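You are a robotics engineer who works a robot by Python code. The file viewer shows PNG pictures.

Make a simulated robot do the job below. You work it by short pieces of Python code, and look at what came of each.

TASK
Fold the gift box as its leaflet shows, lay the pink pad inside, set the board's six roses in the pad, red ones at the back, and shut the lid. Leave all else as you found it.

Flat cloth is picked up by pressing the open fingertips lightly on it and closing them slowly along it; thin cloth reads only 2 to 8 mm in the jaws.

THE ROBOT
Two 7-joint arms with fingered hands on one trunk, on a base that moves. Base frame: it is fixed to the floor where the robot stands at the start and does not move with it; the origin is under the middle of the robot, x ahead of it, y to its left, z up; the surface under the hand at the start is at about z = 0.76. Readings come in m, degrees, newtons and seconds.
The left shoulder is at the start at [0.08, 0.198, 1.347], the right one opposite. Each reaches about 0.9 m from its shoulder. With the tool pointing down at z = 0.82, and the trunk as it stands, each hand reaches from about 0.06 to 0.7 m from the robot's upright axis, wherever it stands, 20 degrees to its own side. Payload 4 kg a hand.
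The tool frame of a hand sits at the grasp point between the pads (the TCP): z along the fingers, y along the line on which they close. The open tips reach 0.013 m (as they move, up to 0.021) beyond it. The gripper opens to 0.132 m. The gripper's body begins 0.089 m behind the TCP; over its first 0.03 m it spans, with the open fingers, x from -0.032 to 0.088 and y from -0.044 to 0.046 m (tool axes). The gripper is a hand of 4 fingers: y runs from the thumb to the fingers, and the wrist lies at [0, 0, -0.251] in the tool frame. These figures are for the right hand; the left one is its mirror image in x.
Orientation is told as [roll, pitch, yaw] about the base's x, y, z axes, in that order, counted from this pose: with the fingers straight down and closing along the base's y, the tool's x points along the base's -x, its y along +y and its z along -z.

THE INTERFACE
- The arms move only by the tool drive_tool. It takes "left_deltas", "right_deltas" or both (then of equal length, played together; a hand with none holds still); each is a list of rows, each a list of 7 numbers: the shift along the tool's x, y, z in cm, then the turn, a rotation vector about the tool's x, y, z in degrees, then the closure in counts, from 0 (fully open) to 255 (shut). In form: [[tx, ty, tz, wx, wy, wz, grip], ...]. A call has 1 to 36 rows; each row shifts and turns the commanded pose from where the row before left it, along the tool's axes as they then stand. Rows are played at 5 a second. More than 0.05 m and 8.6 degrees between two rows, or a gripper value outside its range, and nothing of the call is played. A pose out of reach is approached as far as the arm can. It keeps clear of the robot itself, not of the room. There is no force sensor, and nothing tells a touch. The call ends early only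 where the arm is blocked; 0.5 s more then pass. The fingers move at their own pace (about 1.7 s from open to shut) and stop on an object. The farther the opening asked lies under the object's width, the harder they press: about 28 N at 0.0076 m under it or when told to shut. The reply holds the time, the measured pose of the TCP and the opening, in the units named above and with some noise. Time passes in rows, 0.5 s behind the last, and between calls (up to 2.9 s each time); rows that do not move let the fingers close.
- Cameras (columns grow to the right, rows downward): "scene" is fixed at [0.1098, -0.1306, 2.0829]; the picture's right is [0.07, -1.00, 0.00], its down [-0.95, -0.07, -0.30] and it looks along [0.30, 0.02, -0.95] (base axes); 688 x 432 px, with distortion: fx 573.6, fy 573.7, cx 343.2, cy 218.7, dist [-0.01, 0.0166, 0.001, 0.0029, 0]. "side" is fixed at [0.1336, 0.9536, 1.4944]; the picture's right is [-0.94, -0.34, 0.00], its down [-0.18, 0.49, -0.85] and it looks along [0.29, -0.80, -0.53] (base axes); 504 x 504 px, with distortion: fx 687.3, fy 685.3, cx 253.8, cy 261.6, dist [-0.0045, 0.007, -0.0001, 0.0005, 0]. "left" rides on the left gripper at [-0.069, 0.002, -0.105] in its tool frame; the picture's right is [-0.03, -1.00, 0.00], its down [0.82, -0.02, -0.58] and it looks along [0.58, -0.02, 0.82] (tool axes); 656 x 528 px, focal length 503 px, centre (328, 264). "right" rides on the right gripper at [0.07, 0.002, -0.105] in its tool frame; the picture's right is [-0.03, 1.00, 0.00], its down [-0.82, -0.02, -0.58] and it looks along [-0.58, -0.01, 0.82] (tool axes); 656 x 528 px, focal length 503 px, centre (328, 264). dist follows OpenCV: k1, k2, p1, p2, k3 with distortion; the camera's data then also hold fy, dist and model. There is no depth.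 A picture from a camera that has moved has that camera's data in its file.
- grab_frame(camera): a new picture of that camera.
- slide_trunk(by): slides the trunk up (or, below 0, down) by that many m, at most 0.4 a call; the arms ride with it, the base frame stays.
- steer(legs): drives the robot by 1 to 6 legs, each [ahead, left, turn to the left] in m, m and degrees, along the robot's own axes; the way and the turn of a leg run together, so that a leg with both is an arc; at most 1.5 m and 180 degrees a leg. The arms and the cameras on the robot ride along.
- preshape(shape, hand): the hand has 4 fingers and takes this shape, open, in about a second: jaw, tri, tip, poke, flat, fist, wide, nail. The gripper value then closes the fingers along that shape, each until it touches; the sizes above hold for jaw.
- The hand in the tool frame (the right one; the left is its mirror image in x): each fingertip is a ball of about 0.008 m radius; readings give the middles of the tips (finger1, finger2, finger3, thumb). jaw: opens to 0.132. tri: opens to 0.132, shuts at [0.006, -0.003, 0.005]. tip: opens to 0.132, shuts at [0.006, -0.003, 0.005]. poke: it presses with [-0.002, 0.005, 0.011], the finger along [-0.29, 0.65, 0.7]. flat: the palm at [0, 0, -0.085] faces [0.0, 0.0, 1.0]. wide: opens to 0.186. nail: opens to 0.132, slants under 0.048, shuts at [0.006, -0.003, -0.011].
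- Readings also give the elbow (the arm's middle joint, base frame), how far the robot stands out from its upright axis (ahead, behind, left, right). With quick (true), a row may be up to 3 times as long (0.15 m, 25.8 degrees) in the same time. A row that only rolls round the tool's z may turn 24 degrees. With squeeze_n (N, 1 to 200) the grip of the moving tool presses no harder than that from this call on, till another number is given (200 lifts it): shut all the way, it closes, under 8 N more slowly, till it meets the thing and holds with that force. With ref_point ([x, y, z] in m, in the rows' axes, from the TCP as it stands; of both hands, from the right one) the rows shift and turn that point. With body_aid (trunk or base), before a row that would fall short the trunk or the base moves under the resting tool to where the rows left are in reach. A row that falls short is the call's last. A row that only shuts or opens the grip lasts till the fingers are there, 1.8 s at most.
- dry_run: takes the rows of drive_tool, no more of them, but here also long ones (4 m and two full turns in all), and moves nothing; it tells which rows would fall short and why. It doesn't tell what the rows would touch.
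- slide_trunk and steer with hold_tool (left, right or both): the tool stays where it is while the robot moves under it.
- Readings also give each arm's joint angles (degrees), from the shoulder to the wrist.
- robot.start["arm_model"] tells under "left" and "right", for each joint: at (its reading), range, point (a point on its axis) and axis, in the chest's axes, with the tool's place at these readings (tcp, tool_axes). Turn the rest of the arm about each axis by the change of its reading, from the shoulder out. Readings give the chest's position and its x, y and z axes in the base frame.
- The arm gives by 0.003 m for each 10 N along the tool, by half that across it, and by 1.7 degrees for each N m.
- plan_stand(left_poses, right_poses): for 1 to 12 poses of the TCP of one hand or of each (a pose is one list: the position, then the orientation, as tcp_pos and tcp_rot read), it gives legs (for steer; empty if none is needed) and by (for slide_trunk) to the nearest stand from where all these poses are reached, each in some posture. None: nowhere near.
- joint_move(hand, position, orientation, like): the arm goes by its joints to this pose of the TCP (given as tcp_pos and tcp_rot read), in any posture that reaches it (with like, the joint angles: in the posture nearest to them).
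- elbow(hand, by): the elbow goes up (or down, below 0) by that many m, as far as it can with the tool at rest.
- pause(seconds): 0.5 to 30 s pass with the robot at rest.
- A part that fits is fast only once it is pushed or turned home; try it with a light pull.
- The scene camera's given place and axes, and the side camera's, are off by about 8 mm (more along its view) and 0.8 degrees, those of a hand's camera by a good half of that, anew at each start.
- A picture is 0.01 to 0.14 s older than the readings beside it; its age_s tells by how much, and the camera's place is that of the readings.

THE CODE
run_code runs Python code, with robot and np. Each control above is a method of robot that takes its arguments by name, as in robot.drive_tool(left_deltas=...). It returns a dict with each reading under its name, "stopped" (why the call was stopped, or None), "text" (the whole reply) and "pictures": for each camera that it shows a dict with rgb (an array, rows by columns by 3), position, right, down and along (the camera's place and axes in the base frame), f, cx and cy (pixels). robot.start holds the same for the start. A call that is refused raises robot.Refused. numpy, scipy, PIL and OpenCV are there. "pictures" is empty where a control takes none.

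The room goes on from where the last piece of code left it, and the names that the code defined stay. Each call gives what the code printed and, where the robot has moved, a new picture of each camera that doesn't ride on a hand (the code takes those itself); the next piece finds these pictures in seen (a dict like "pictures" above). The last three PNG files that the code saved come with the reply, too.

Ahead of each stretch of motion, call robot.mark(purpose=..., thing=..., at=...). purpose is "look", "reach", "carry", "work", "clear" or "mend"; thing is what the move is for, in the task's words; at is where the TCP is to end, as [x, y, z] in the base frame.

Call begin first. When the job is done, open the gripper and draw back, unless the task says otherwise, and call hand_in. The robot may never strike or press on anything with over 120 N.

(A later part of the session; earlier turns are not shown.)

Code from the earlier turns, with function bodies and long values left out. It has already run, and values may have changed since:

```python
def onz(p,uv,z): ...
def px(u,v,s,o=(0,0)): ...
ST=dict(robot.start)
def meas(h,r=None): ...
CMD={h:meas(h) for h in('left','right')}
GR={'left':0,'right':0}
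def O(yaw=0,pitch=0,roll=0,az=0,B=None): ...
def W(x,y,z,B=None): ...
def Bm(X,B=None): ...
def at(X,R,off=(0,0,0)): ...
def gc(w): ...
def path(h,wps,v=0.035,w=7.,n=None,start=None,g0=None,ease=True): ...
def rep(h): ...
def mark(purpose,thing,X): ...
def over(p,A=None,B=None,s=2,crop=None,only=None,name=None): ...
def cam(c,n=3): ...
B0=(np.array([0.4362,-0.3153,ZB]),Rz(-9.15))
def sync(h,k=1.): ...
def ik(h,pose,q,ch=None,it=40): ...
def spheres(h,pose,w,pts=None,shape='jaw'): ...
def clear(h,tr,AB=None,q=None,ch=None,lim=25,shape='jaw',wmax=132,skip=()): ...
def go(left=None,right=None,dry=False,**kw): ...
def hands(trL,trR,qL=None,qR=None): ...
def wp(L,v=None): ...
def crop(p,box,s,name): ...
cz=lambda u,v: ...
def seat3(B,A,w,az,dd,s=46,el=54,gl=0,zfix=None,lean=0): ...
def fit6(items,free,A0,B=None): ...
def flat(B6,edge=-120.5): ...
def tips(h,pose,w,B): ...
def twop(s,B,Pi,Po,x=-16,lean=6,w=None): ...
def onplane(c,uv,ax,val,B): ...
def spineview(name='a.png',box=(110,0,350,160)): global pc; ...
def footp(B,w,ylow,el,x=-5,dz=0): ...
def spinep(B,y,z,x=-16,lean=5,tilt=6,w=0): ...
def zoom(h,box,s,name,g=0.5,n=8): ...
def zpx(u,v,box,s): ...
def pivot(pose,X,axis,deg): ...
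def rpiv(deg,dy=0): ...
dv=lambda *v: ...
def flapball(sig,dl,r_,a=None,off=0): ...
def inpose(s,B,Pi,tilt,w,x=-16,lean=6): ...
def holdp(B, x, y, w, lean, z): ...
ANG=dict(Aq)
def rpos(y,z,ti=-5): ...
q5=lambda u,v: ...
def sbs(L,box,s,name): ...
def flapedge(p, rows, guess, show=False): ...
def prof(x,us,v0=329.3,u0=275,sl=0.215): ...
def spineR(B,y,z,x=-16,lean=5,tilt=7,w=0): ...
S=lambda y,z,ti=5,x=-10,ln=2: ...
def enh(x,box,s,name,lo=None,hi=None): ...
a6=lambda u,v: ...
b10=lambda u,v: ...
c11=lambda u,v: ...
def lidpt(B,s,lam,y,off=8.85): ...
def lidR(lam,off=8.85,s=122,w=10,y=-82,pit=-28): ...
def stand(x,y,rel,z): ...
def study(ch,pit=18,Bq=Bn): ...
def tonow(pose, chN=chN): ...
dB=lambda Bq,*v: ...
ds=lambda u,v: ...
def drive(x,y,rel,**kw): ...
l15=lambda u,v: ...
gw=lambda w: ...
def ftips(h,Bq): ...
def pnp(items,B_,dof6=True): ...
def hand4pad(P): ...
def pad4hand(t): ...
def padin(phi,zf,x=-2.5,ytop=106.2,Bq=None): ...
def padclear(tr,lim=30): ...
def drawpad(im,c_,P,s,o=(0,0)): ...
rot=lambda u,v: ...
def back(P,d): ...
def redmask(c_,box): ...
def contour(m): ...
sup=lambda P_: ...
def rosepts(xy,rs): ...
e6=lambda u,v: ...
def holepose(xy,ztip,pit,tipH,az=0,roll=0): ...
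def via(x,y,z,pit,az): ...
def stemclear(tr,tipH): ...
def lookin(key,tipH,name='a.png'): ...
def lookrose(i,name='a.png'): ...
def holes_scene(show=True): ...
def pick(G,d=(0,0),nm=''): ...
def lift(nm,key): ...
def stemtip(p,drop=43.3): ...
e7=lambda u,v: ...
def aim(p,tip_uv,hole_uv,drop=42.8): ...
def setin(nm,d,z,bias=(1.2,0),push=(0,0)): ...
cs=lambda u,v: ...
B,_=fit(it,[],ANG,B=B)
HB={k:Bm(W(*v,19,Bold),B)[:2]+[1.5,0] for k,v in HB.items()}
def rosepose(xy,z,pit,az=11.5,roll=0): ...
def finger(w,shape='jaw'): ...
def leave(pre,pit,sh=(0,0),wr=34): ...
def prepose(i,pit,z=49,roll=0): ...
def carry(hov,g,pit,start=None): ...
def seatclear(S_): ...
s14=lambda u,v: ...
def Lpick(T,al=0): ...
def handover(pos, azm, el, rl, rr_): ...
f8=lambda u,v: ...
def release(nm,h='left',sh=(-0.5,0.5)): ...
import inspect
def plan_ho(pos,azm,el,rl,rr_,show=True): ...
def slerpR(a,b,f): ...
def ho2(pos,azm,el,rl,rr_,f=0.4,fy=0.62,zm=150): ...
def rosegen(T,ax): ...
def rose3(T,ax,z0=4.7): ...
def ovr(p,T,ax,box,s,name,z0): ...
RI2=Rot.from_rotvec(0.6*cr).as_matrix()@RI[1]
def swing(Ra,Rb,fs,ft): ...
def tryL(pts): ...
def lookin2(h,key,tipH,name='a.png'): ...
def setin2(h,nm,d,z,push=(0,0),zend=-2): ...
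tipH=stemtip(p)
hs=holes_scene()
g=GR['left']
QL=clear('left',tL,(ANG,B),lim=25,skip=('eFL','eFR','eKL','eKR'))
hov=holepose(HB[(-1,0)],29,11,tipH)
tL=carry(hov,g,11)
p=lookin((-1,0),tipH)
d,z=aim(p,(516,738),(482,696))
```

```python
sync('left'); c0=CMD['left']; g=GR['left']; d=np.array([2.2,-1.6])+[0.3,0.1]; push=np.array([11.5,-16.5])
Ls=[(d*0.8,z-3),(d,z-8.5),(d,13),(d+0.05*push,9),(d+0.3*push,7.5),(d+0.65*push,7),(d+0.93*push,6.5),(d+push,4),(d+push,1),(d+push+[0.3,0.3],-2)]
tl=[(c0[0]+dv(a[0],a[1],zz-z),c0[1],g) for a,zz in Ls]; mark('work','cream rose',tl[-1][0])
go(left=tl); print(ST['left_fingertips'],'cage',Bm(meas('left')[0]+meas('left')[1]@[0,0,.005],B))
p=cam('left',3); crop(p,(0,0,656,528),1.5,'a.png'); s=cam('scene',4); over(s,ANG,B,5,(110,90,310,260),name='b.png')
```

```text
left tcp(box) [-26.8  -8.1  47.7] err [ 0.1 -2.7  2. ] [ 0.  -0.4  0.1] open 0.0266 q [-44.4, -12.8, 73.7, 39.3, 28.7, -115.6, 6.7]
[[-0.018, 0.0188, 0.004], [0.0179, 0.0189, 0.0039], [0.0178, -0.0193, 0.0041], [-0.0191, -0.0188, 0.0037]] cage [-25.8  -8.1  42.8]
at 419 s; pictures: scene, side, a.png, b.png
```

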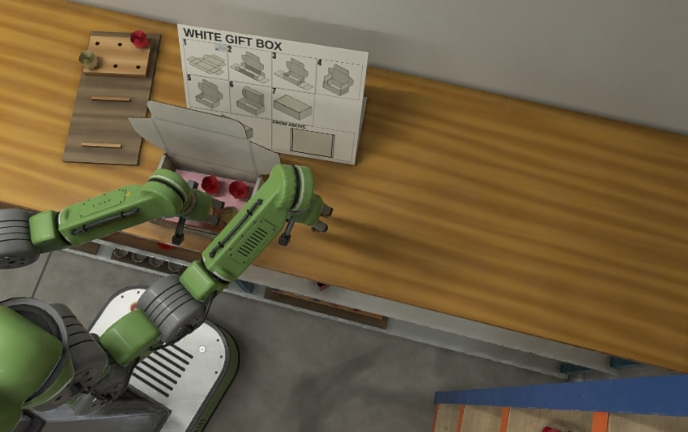

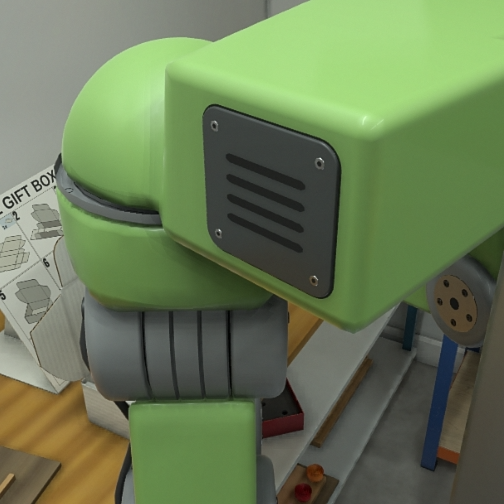

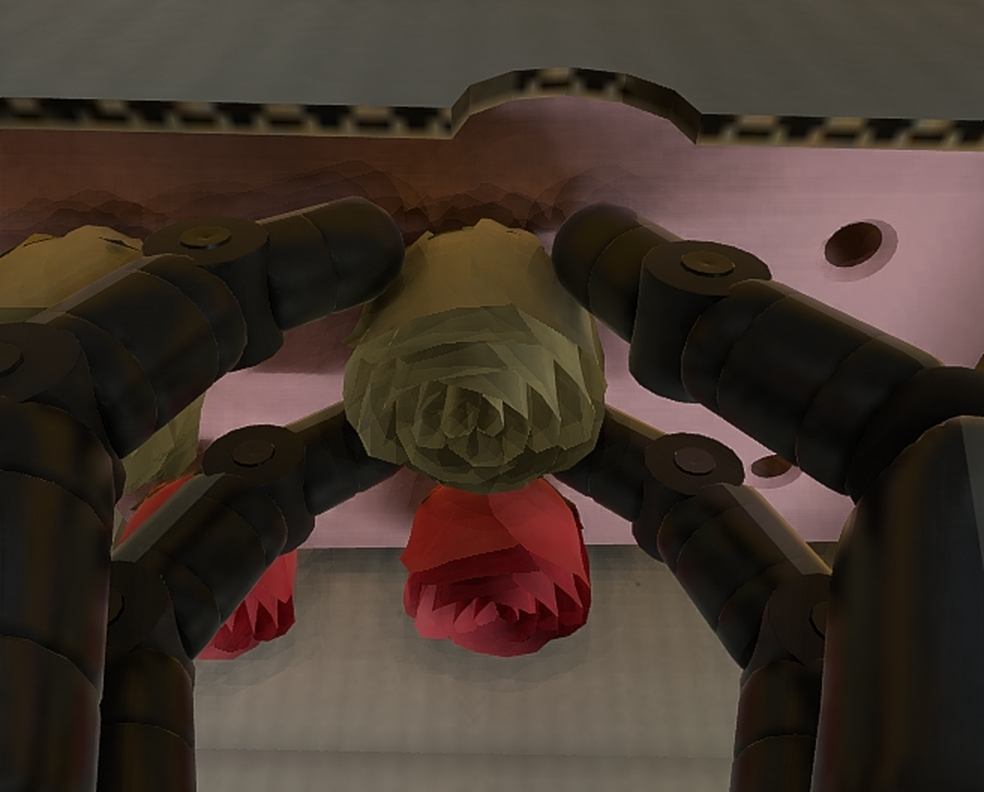

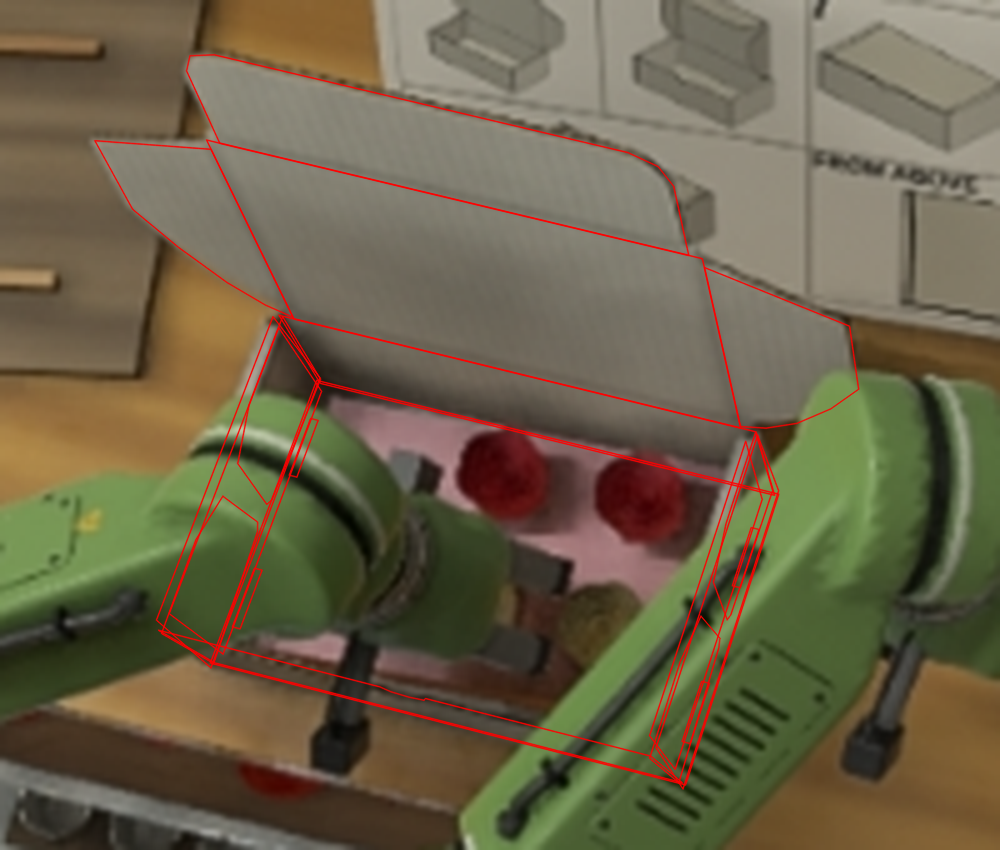

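```python
print([onplane(p,l15(*uv),2,17,B).round(1) for uv in((853,245),(772,465))])
p=release('cream rose','left',sh=(-0.3,0)); rep('left')
```

```text
[array([-31.4,  61.9,  17. ]), array([35.2, 66.3, 17. ])]
left tcp(box) [-27.   -6.6  84.1] err [ 0.3 -1.2  0.9] [ 0.  -0.4  0.1] open 0.0435 q [-44.4, -13.6, 79.3, 38.7, 32.1, -121.8, 9.5]
left tcp(box) [-27.   -6.6  84.1] err [ 0.3 -1.2  0.9] [ 0.  -0.4  0.1] open 0.0435 q [-44.4, -13.6, 79.3, 38.7, 32.1, -121.8, 9.5]
at 422 s; pictures: scene, side, a.png
```

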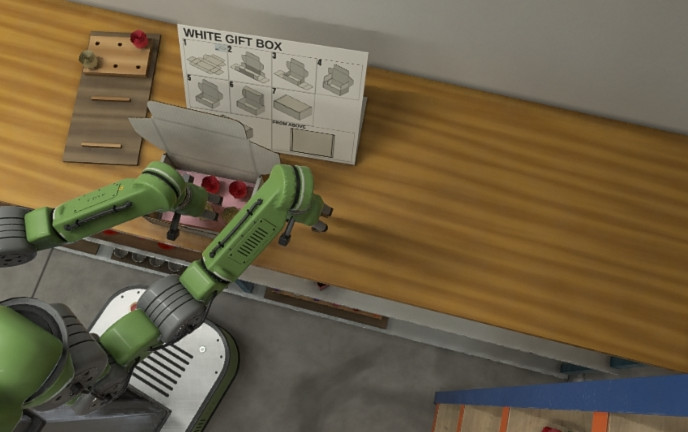

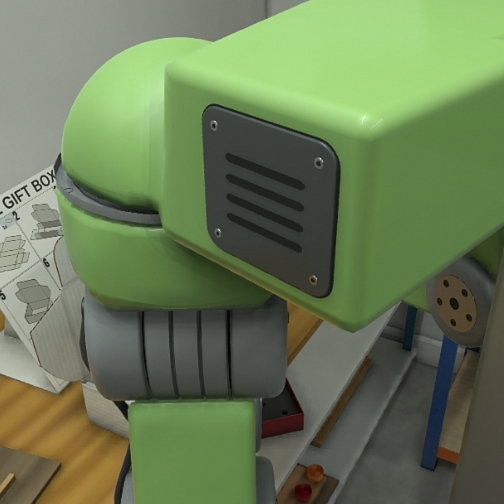

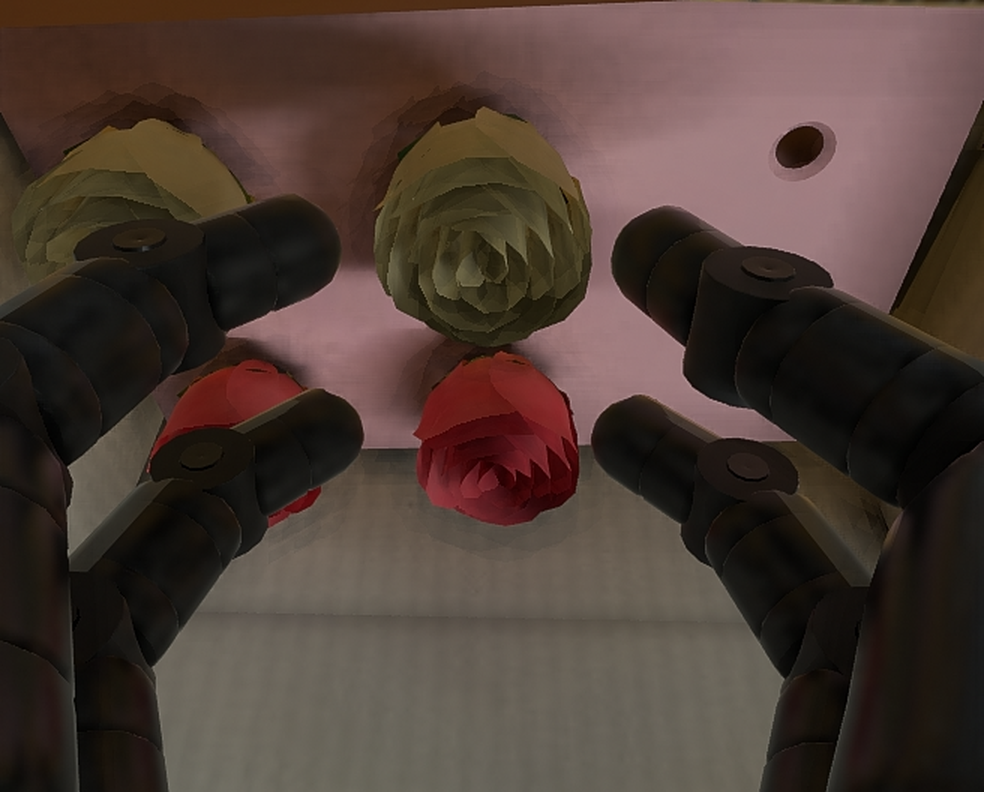

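```python
HB[(-1,1)]=np.array([-31.4,61.9]); HB[(1,1)]=np.array([35.2,66.3]); HB[(-1,0)]=np.array([-27,-6.]); HB[(1,0)]=np.array([39.6,-1.6]); HB[(-1,-1)]=np.array([-22.6,-73.8]); HB[(1,-1)]=np.array([44,-69.4])
print(onplane(p,l15(800,148),2,17,B))
sh=np.array([0,2.3])  # box lies this much further left in the left camera's frame
for pit,roll in [(18,0),(18,8),(20,10),(22,10),(22,12),(24,12),(20,14)]:
    G,pre=prepose(5,pit,roll=roll); q,e,_=ik('left',G,[6,32,36,28,28,-101,-38],it=80); q2,e2,_=ik('left',(G[0]+[0,0,.044],G[1]),q,it=80)
    S_=rosepose((0,0),44,pit,az=0,roll=roll); S_=at(W(*(HB[(1,1)]-sh),44,B),O(yaw=180,pitch=-pit,roll=roll,B=B),(0,0,5))
    print(pit,roll,round(e,1),round(e2,1),q.round(),end=' '); seatclear(S_)
for pit,roll in [(10,10),(10,14),(10,18),(6,16),(12,16)]:
    G,pre=prepose(0,pit,roll=roll); q,e,_=ik('left',G,[6,32,36,28,28,-101,-38],it=80)
    S_=at(W(*(HB[(-1,1)]-sh+[0,7.5]),44,B),O(yaw=180,pitch=-pit,roll=roll,B=B),(0,0,5))
    print(pit,roll,round(e,1),q.round(),ik('left',S_,ST['left_joint angles'])[0].round(),end=' '); seatclear(S_)
```

```text
[-31.44206729  63.31650344  17.        ]
18 0 0.1 0.0 [  7.  50.  15.  21.  17. -83. -46.] [{'bL': 1}, {'bL': -3}]
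18 8 0.0 0.0 [  4.  62.   2.  17.   8. -80. -42.] [{'bL': 7}, {'bL': 2}]
20 10 0.0 0.0 [  3.  58.   7.  17.   5. -81. -41.] [{'bL': 8}, {'bL': 3}]
22 10 0.0 0.0 [  3.  52.  13.  21.   5. -82. -41.] [{'bL': 7}, {'bL': 2}]
22 12 0.0 0.0 [  2.  54.  10.  19.   3. -81. -40.] [{'bL': 8}, {'bL': 3}]
24 12 0.0 0.0 [  2.  49.  14.  22.   2. -82. -40.] [{'bL': 8}, {'bL': 3}]
20 14 0.9 0.0 [  2.  70. -11.  20.   0. -80. -39.] [{'bL': 10}, {'bL': 4}]
10 10 0.0 [  14.   27.   39.   31.   22. -107.  -45.] [ -42.  -21.   80.   40.   31. -128.    9.] [{'bL': 6}, {'bL': 0}]
10 14 0.0 [  12.   28.   37.   29.   18. -107.  -43.] [ -43.  -17.   80.   35.   31. -131.   11.] [{'bL': 8}, {'bL': 3}]
10 18 0.0 [  10.   30.   35.   28.   14. -107.  -42.] [ -45.  -12.   78.   30.   31. -134.   14.] [{'bL': 10}, {'bL': 5}]
6 16 0.0 [  12.   36.   32.   24.   18. -109.  -41.] [ -42.  -12.   79.   29.   36. -134.   13.] [{'bL': 10}, {'bL': 4}]
12 16 0.0 [  11.   26.   38.   31.   15. -106.  -43.] [ -45.  -16.   79.   34.   29. -131.   12.] [{'F': 12, 'bL': 9}, {'F': 12, 'bL': 4}]
at 422 s; pictures: none, as the robot has not moved
```

```python
def roseclear(h,pose,w_,keys):
    C,r_,N=spheres(h,pose,w_); Cb=np.array([Bm(c,B) for c in C]); out={}
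    for k in keys:
        dr=np.hypot(*(Cb[:,:2]-HB[k]).T)-20.5; dz=Cb[:,2]-57
        d_=np.where((dr>0)&(dz>0),np.hypot(dr,dz),np.maximum(dr,dz))-r_*1000; out[k]=round(d_.min())
    return out
for pit,roll,az,dy in [(24,11,0,-2),(24,6,0,-2),(24,3,0,-2),(22,6,0,-3),(22,6,10,-3),(22,6,-10,-3),(22,6,20,-3),(22,6,-20,-3)]:
    S_=at(W(*(HB[(1,1)]-sh+[0,dy]),44,B),O(yaw=180,pitch=-pit,roll=roll,az=az,B=B),(0,0,5)); S2=at(W(*(HB[(1,1)]),44,B),O(yaw=180,pitch=-pit,roll=roll,az=az,B=B),(0,0,5))
    print(pit,roll,az,roseclear('left',S2,41,[(1,0),(-1,0)]),end=' '); seatclear(S_)
print('ref',roseclear('left',at(W(*HB[(-1,0)],43,B),O(yaw=180,pitch=-11,B=B),(0,0,5)),43,[(1,0),(-1,-1)]),roseclear('right',at(W(*HB[(1,-1)],45,B),RI2,(0,0,5)),42,[(1,0),(-1,-1)]))
for pit,roll,az in [(10,6,0),(10,10,0),(10,14,0),(10,10,15),(10,10,-15),(10,14,-15),(10,14,15)]:
    S_=at(W(*(HB[(-1,1)]-sh+[0,8.5]),44,B),O(yaw=180,pitch=-pit,roll=roll,az=az,B=B),(0,0,5)); S2=at(W(*(HB[(-1,1)]),44,B),O(yaw=180,pitch=-pit,roll=roll,az=az,B=B),(0,0,5))
    print(pit,roll,az,roseclear('left',S2,41,[(1,0),(-1,0),(1,1)]),end=' '); seatclear(S_)
```

```text
24 11 0 {(1, 0): -5, (-1, 0): 7} [{'bL': 10}, {'bL': 4}]
24 6 0 {(1, 0): -1, (-1, 0): 11} [{'bL': 6}, {'bL': 1}]
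24 3 0 {(1, 0): 1, (-1, 0): 13} [{'bL': 4}, {'bL': -1}]
22 6 0 {(1, 0): -1, (-1, 0): 12} [{'bL': 8}, {'bL': 3}]
22 6 10 {(1, 0): 0, (-1, 0): 17} [{'bL': 11}, {'K': 12, 'bL': 6}]
22 6 -10 {(1, 0): -2, (-1, 0): 11} [{'bL': 3}, {'K': 13, 'bL': -2}]
22 6 20 {(1, 0): -8, (-1, 0): 24} [{'K': 11, 'bL': 11}, {'K': 8, 'lid': 12, 'bL': 6}]
22 6 -20 {(1, 0): -1, (-1, 0): 13} [{'K': 12, 'bL': 0}, {'K': 9, 'lid': 12, 'bL': -5}]
ref {(1, 0): 26, (-1, -1): 1} {(1, 0): 1, (-1, -1): 27}
10 6 0 {(1, 0): 31, (-1, 0): -2, (1, 1): 26} [{'bL': 2}, {'bL': -3}]
10 10 0 {(1, 0): 30, (-1, 0): -4, (1, 1): 26} [{'bL': 5}, {'bL': -1}]
10 14 0 {(1, 0): 30, (-1, 0): -5, (1, 1): 25} [{'bL': 7}, {'bL': 2}]
10 10 15 {(1, 0): 21, (-1, 0): -7, (1, 1): 22} [{'F': 10, 'bL': 4}, {'F': 9, 'bL': -1}]
10 10 -15 {(1, 0): 40, (-1, 0): -8, (1, 1): 17} [{'F': 3, 'bL': 0}, {'F': 1, 'bL': -5}]
10 14 -15 {(1, 0): 40, (-1, 0): -9, (1, 1): 17} [{'F': 1, 'bL': 2}, {'F': -1, 'bL': -2}]
10 14 15 {(1, 0): 20, (-1, 0): -9, (1, 1): 22} [{'F': 12, 'bL': 6}, {'F': 10, 'bL': 1}]
at 422 s; pictures: none, as the robot has not moved
```

```python
sync('left'); c0=CMD['left']; g=GR['left']
G5,pre5=prepose(5,22,roll=6)
def leave2(pre,pit,g):
    c0=CMD['left']; R_=c0[1]
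    top=(c0[0]+dB(B,6,20,28),R_); y0=Bm(top[0],B0)[1]
    L=([via(14,682,120,11,0)] if y0<625 else [])+[via(36,785,120,7,4),via(165,880+0.25*(Bm(pre[0],B0)[1]-910),116,min(pit,14),10),(pre[0]+dB(B0,-28,-2,22),pre[1])]
    return path('left',wp([top+(g,)],0.03)+wp([a+(g,) for a in L],0.043)+wp([pre+(g,)],0.025),w=7)
tL=leave2(pre5,22,g)
QL=clear('left',tL,(ANG,B),lim=25,skip=('eFL','eFR','eKL','eKR')); print(QL[:,:2].round().astype(int).T.tolist(),len(tL),hands(tL,[CMD['right']+(GR['right'],)]))
go(left=tL+[G5+(g,),(G5[0]+[0,0,.044],G5[1],g)],dry=True)
```

```text
left maxerr 0.0 at 14 margins [ 63.  32.  15.  31. 108.  17. 131.] end [  5.  45.  17.  33.  13. -92. -41.] maxstep 11.0
   {'dL/fing': (22, 7)}
[[-44, -42, -37, -31, -25, -18, -11, -5, 0, 3, 5, 5, 4, 4, 4, 4, 5], [-14, -16, -21, -26, -30, -34, -34, -30, -24, -15, -6, 4, 15, 26, 35, 42, 45]] 17 (81, 0, 'wrist', 'fore')
dry 19 every row is in reach
left fingertips at the last pose, as now bent (base frame): [[0.927, 0.451, 0.846], [0.961, 0.451, 0.859], [0.959, 0.509, 0.865], [0.925, 0.508, 0.851]]
at 422 s; pictures: scene, side
```

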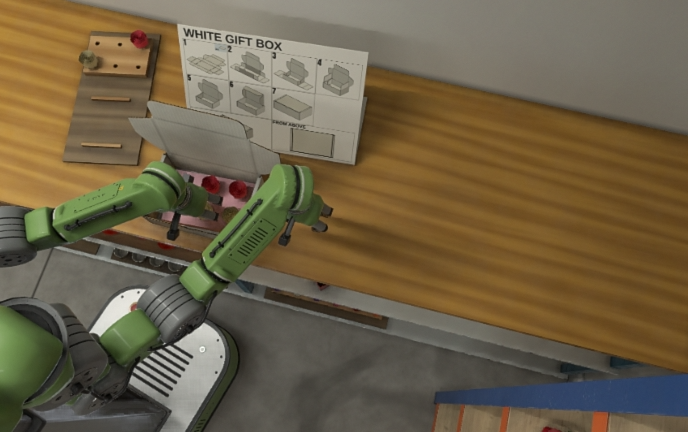

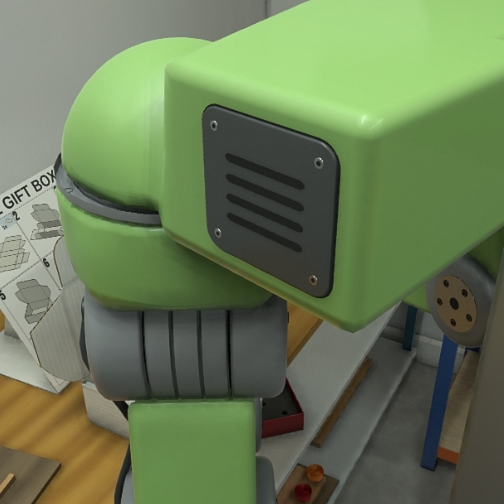

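```python
mark('reach','red rose',G5[0]); go(left=tL); p=lookrose(5,'a.png'); s=cam('scene',4); crop(s,(110,90,310,260),5,'b.png'); hs=holes_scene()
```

```text
left tcp(box) [371.  302.   84.5] err [ 1.2 -0.9  0.9] [-0.3  0.1  0.1] open 0.0435 q [4.6, 41.6, 29.8, 20.9, 12.2, -88.0, -41.6]
{(1, 1): [-2.0, 1.1], (-1, 1): [-1.7, 0.6]}
at 426 s; pictures: scene, side, a.png, b.png
```

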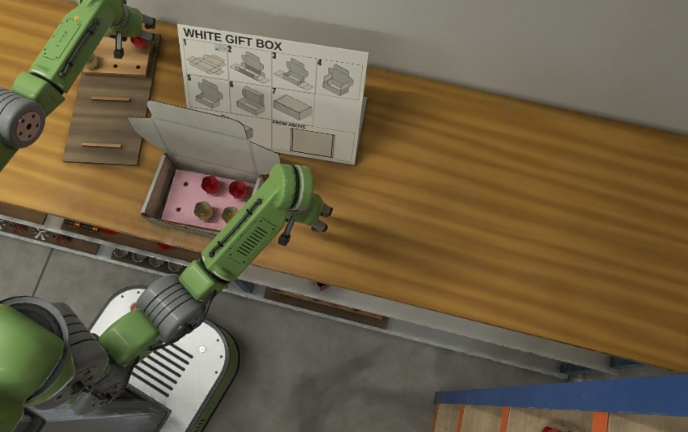

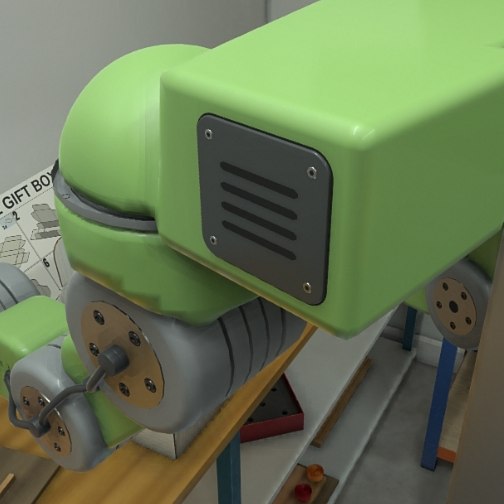

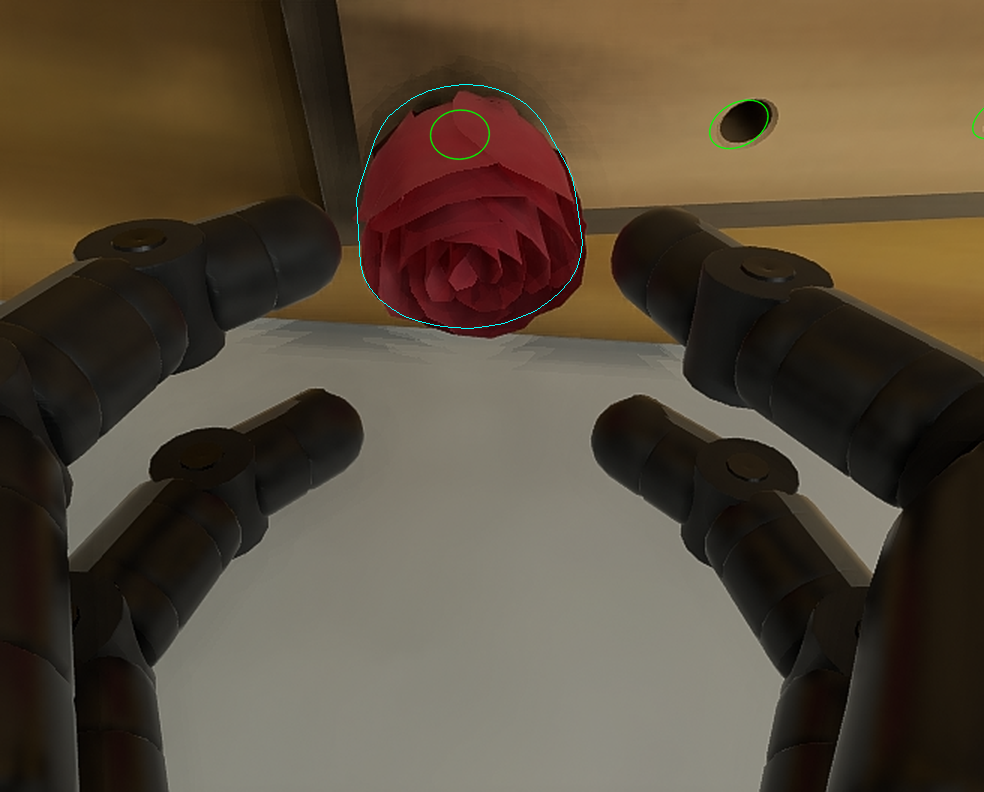

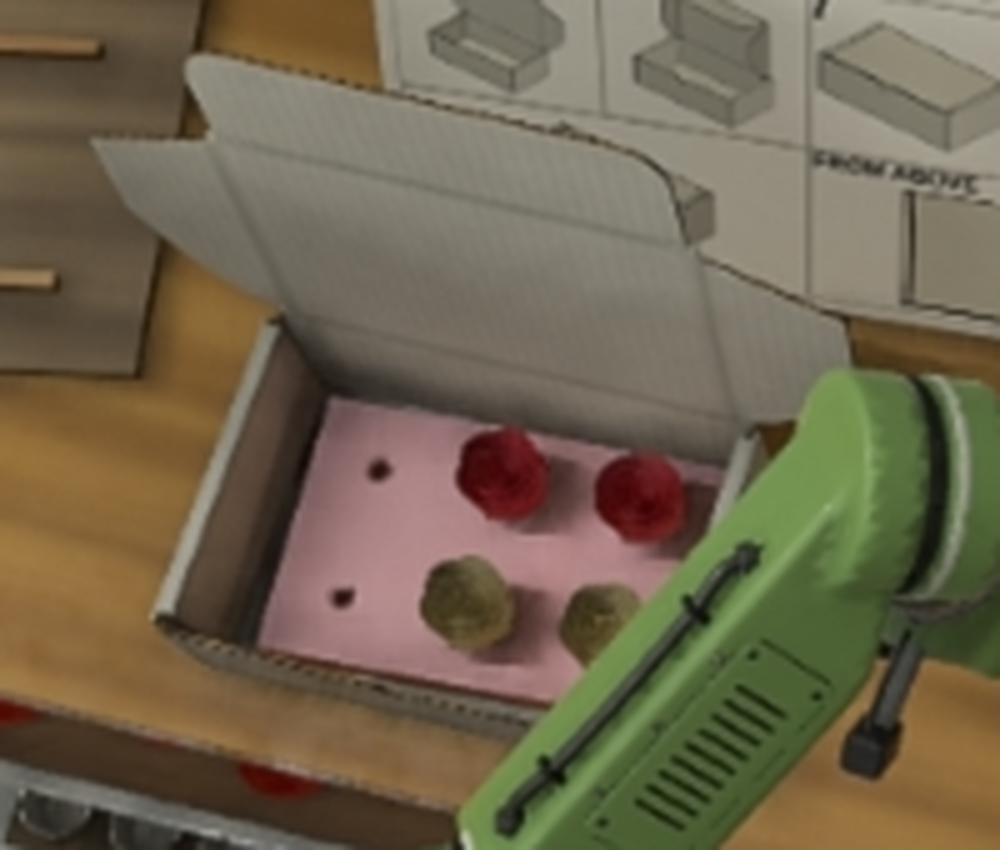

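```python
Hg=pick(G5,(0.6,0.8)); p=lift('red rose',(1,1))
try: tipH=stemtip(p); print(tipH)
except Exception as e: print(e)
```

```text
left tcp(box) [372.1 304.1  53.6] err [-0.3  0.4 -0. ] [-0.3  0.   0. ] open 0.0435 q [4.8, 44.3, 23.5, 19.7, 9.6, -81.9, -42.9]
left tcp(box) [372.2 304.2  53.7] err [-0.2  0.4  0.1] [-0.2  0.   0.1] open 0.03 q [4.8, 44.3, 23.5, 19.6, 9.6, -81.9, -42.9]
[[-0.0185, 0.0211, 0.0033], [0.0177, 0.0201, 0.0045], [0.0181, -0.0185, 0.0037], [-0.0182, -0.021, 0.0033]]
left tcp(box) [371.  303.4  95.8] err [-1.4 -0.4 -1.8] [-0.2  0.   0. ] open 0.0299 q [4.8, 41.2, 32.0, 20.8, 13.2, -89.9, -41.5]
stem px 309.8 125 rel cage [  4.6   2.  -43.3]
[-11.59367782   3.33706526  46.88468096]
at 431 s; pictures: scene, side, a.png, b.png
```

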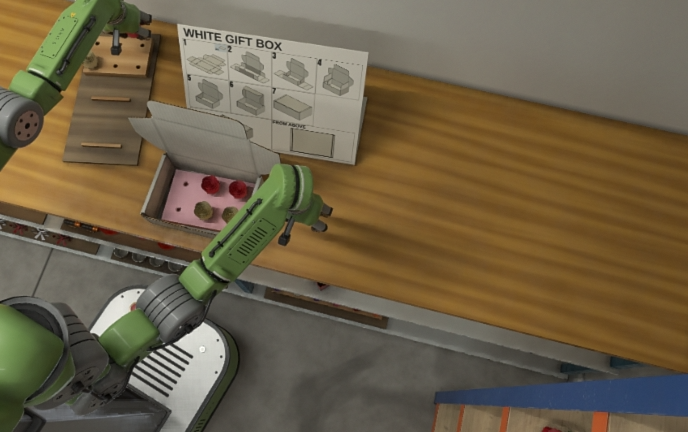

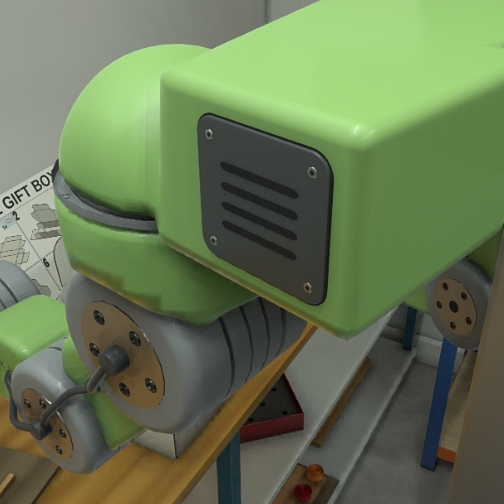

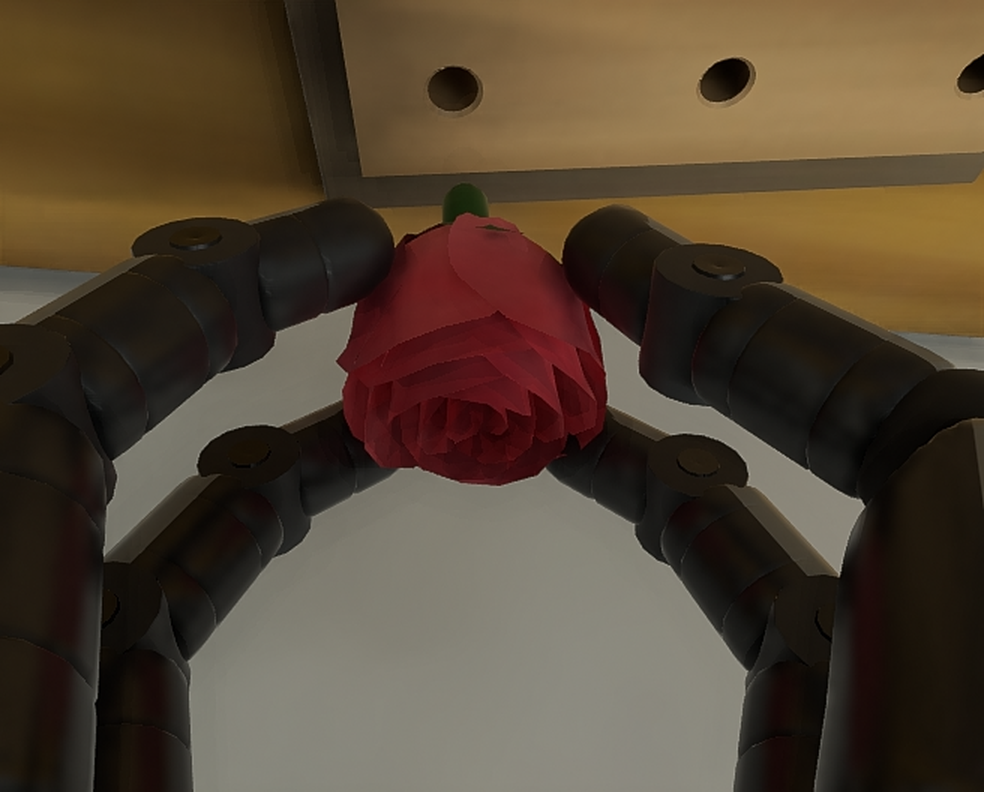

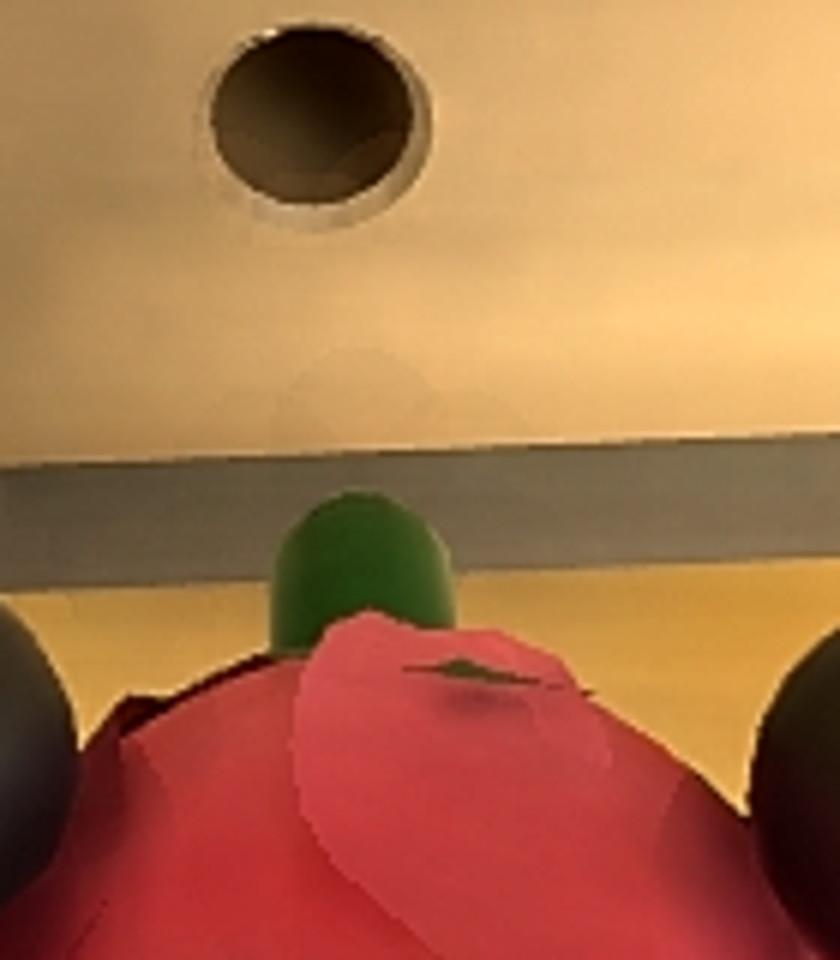

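```python
def tipfrom(p,uv,drop=43.0,h='left'):
    Hn=meas(h); cage=Hn[0]+Hn[1]@[0,0,.005]; X=onz(p,np.array(uv),cage[2]-drop/1000); d_=X-p['position']; d_[2]=0; X=X+0.0022*d_/np.linalg.norm(d_)
    print('rel cage',((X-cage)@B0[1]*1000).round(1)); return Hn[1].T@(X-Hn[0])*1000
tipH=tipfrom(p,px(362,492,6,(250,40))); print(tipH)
sync('left'); g=GR['left']
hv=np.array([34.3,66.5])
for pit,roll,az in [(19.5,5,10),(20,5,8)]:
    hov=holepose(hv,29,pit,tipH,az=az,roll=roll); ax_=hov[1]@(np.array([0,0,5])-tipH); print((ax_/np.linalg.norm(ax_))@B[1])
    S_=holepose(hv-sh+[2,-2.5],1,pit,tipH,az=az,roll=roll); S2=holepose(HB[(1,1)],1,pit,tipH,az=az,roll=roll); print(roseclear('left',S2,41,[(1,0),(-1,0)]),end=' '); seatclear(S_)
hov=holepose(hv,29,19.5,tipH,az=10,roll=5)
tL=carry(hov,g,20); stemclear(tL,tipH)
QL=clear('left',tL,(ANG,B),lim=25,skip=('eFL','eFR','eKL','eKR')); print(QL[:,:2].round().astype(int).T.tolist(),len(tL),hands(tL,[CMD['right']+(GR['right'],)]))
```

```text
rel cage [  3.2   1.8 -43. ]
[-12.78287286   3.26309303  46.08924378]
[-0.03602327 -0.01804543  0.99918801]
{(1, 0): 0, (-1, 0): 18} [{'bL': 10}, {'K': 13, 'bL': 5}]
[-0.04524461 -0.0179548   0.99881457]
{(1, 0): 1, (-1, 0): 16} [{'bL': 10}, {'bL': 5}]
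  stem {'F': 108, 'K': 43, 'lid': 50, 'sL': 21, 'bL': 21, 'dL': 57, 'bR': 181}
left maxerr 0.0 at 12 margins [ 68.  31.  11.  21. 104.  11. 131.] end [ -39.  -10.   60.   60.   28. -132.   15.] maxstep 12.0
   {'lid/tip': (19, 17), 'K/tip': (19, 17), 'bL/fing': (19, 17), 'bL/tip': (22, 17), 'lid/fing': (23, 17), 'sL/fing': (23, 17)}
[[5, 6, 7, 7, 6, 5, 3, 0, -6, -11, -17, -26, -34, -38, -39, -39, -39, -39], [34, 22, 10, 0, -9, -17, -23, -28, -32, -35, -33, -28, -20, -14, -12, -11, -11, -10]] 18 (115, 16, 'wrist', 'fore')
at 431 s; pictures: none, as the robot has not moved
```

```python
mark('carry','red rose',hov[0]); go(left=tL)
p=lookin((1,1),tipH); enh(p,(250,30,390,170),7,'b.png')
```

```text
left tcp(box) [31.9 66.2 77.7] err [0.7 1.2 0.9] [ 0.3 -0.1  0. ] open 0.0296 q [-38.4, -16.4, 75.0, 47.7, 24.4, -126.1, 12.3]
tip [35.1 68.  29.9] hole [35.2 66.3]
at 436 s; pictures: scene, side, a.png, b.png
```

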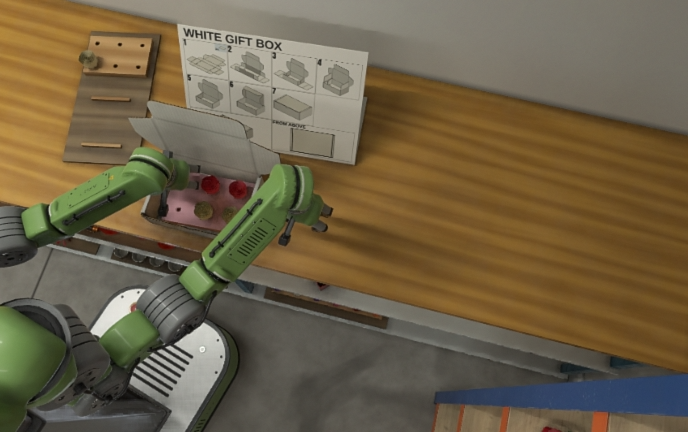

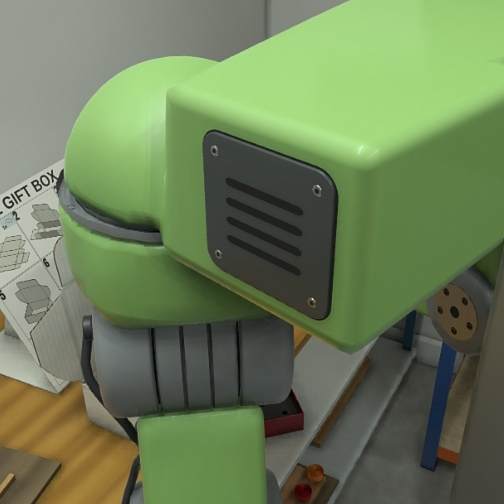

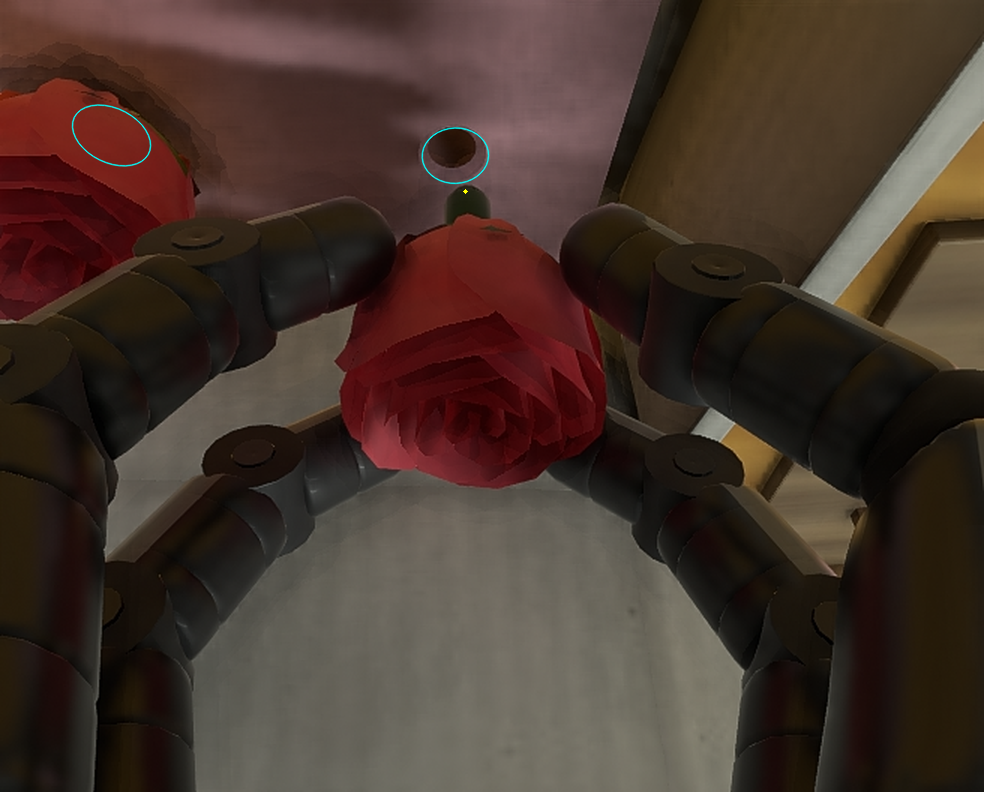

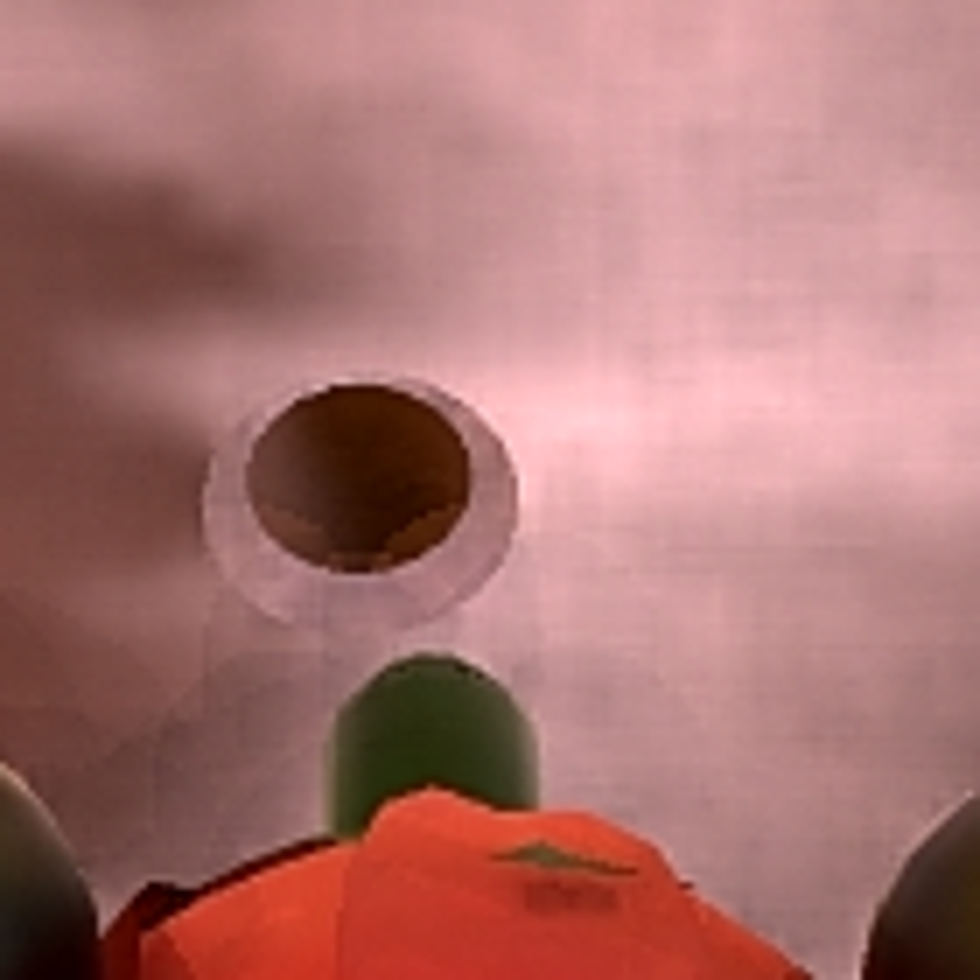

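```python
d,z=aim(p,(435,653),(358,480)); print(d,z)
mark('work','red rose',CMD['left'][0]+[0,0,-0.03])
p=setin2('left','red rose',d+[0.2,0.2],z,push=(2,-2)); s=cam('scene',4); over(s,ANG,B,5,(110,90,310,260),name='b.png')
```

```text
tip [35.4 68.5 30.2] hole [34.6 65.5 17. ]
[-0.79485821 -2.98303829] 30.2
left tcp(box) [33.  60.8 46.3] err [-0.9 -0.6  0.8] [-0.3 -0.2  0.1] open 0.0302 q [-38.5, -14.6, 70.1, 47.0, 21.0, -119.8, 10.1]
[[-0.0187, 0.0205, 0.0036], [0.0176, 0.0178, 0.0044], [0.0181, -0.0185, 0.0037], [-0.0183, -0.0211, 0.0039]] cage [34.6 61.5 41.6]
at 438 s; pictures: scene, side, a.png, b.png
```

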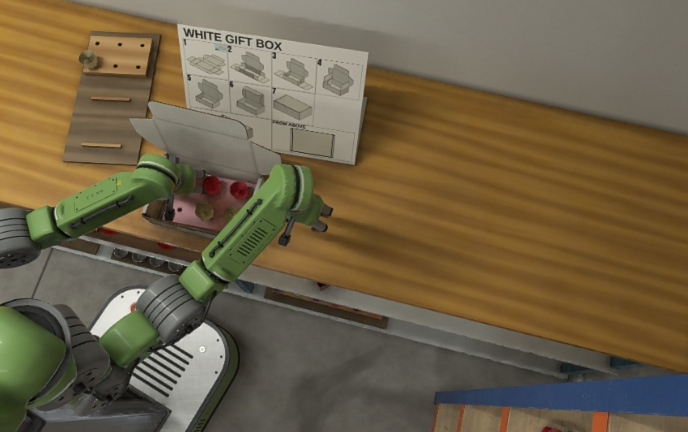

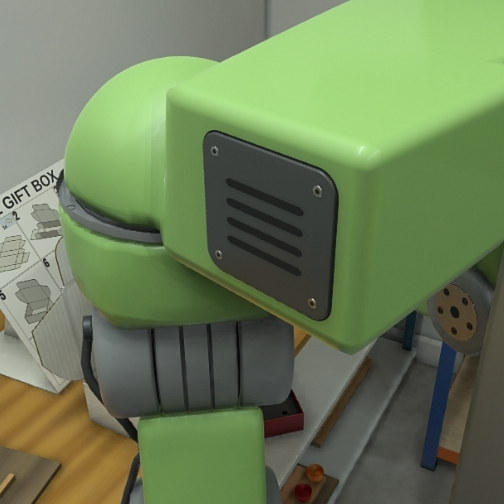

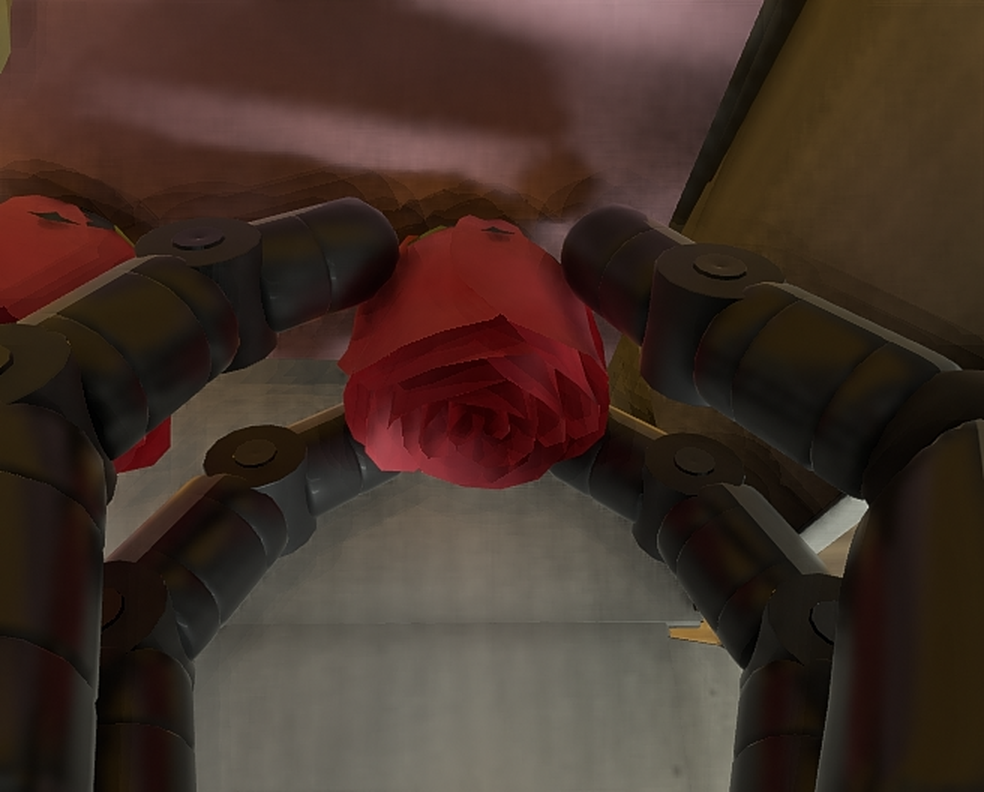

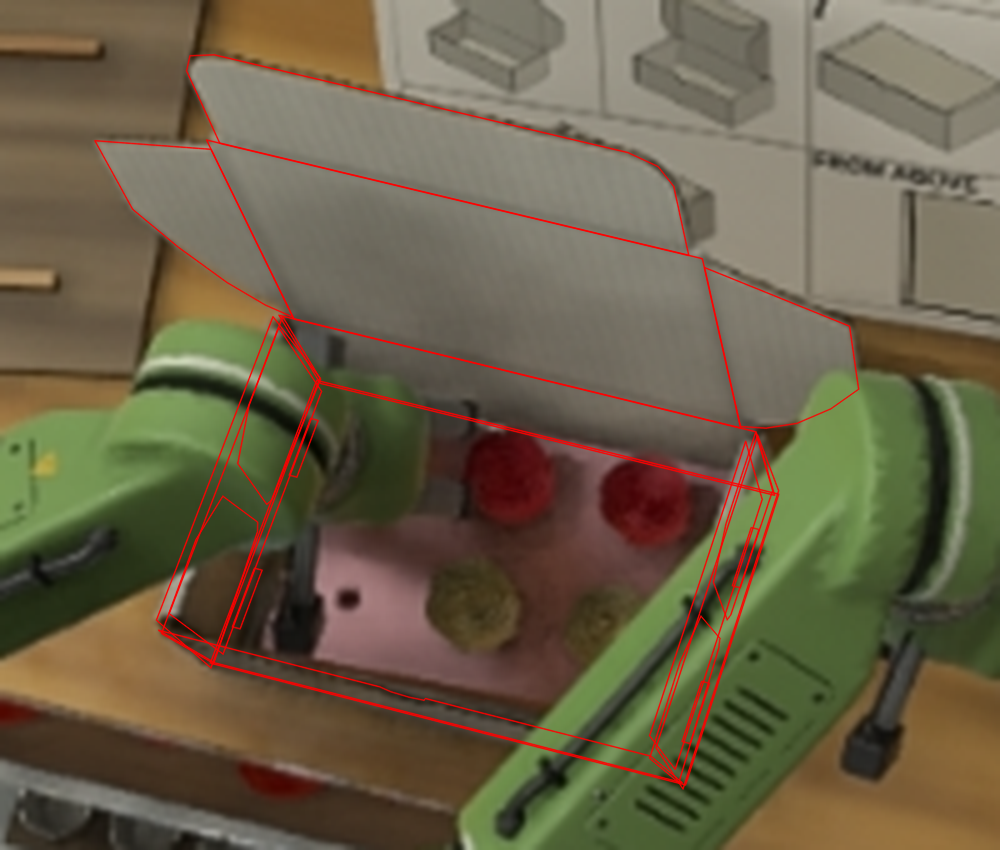

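```python
p=release('red rose','left',sh=(0,0.6)); rep('left'); s=cam('scene',4); over(s,ANG,B,5,(110,90,310,260),name='b.png')
```

```text
left tcp(box) [34.8 60.7 82.6] err [ 0.9 -1.3  0.8] [-0.2 -0.1  0. ] open 0.0423 q [-38.4, -15.4, 75.4, 46.7, 24.6, -126.2, 12.3]
left tcp(box) [34.8 60.7 82.6] err [ 0.9 -1.3  0.8] [-0.2 -0.1  0. ] open 0.0423 q [-38.4, -15.4, 75.4, 46.7, 24.6, -126.2, 12.3]
at 440 s; pictures: scene, side, a.png, b.png
```

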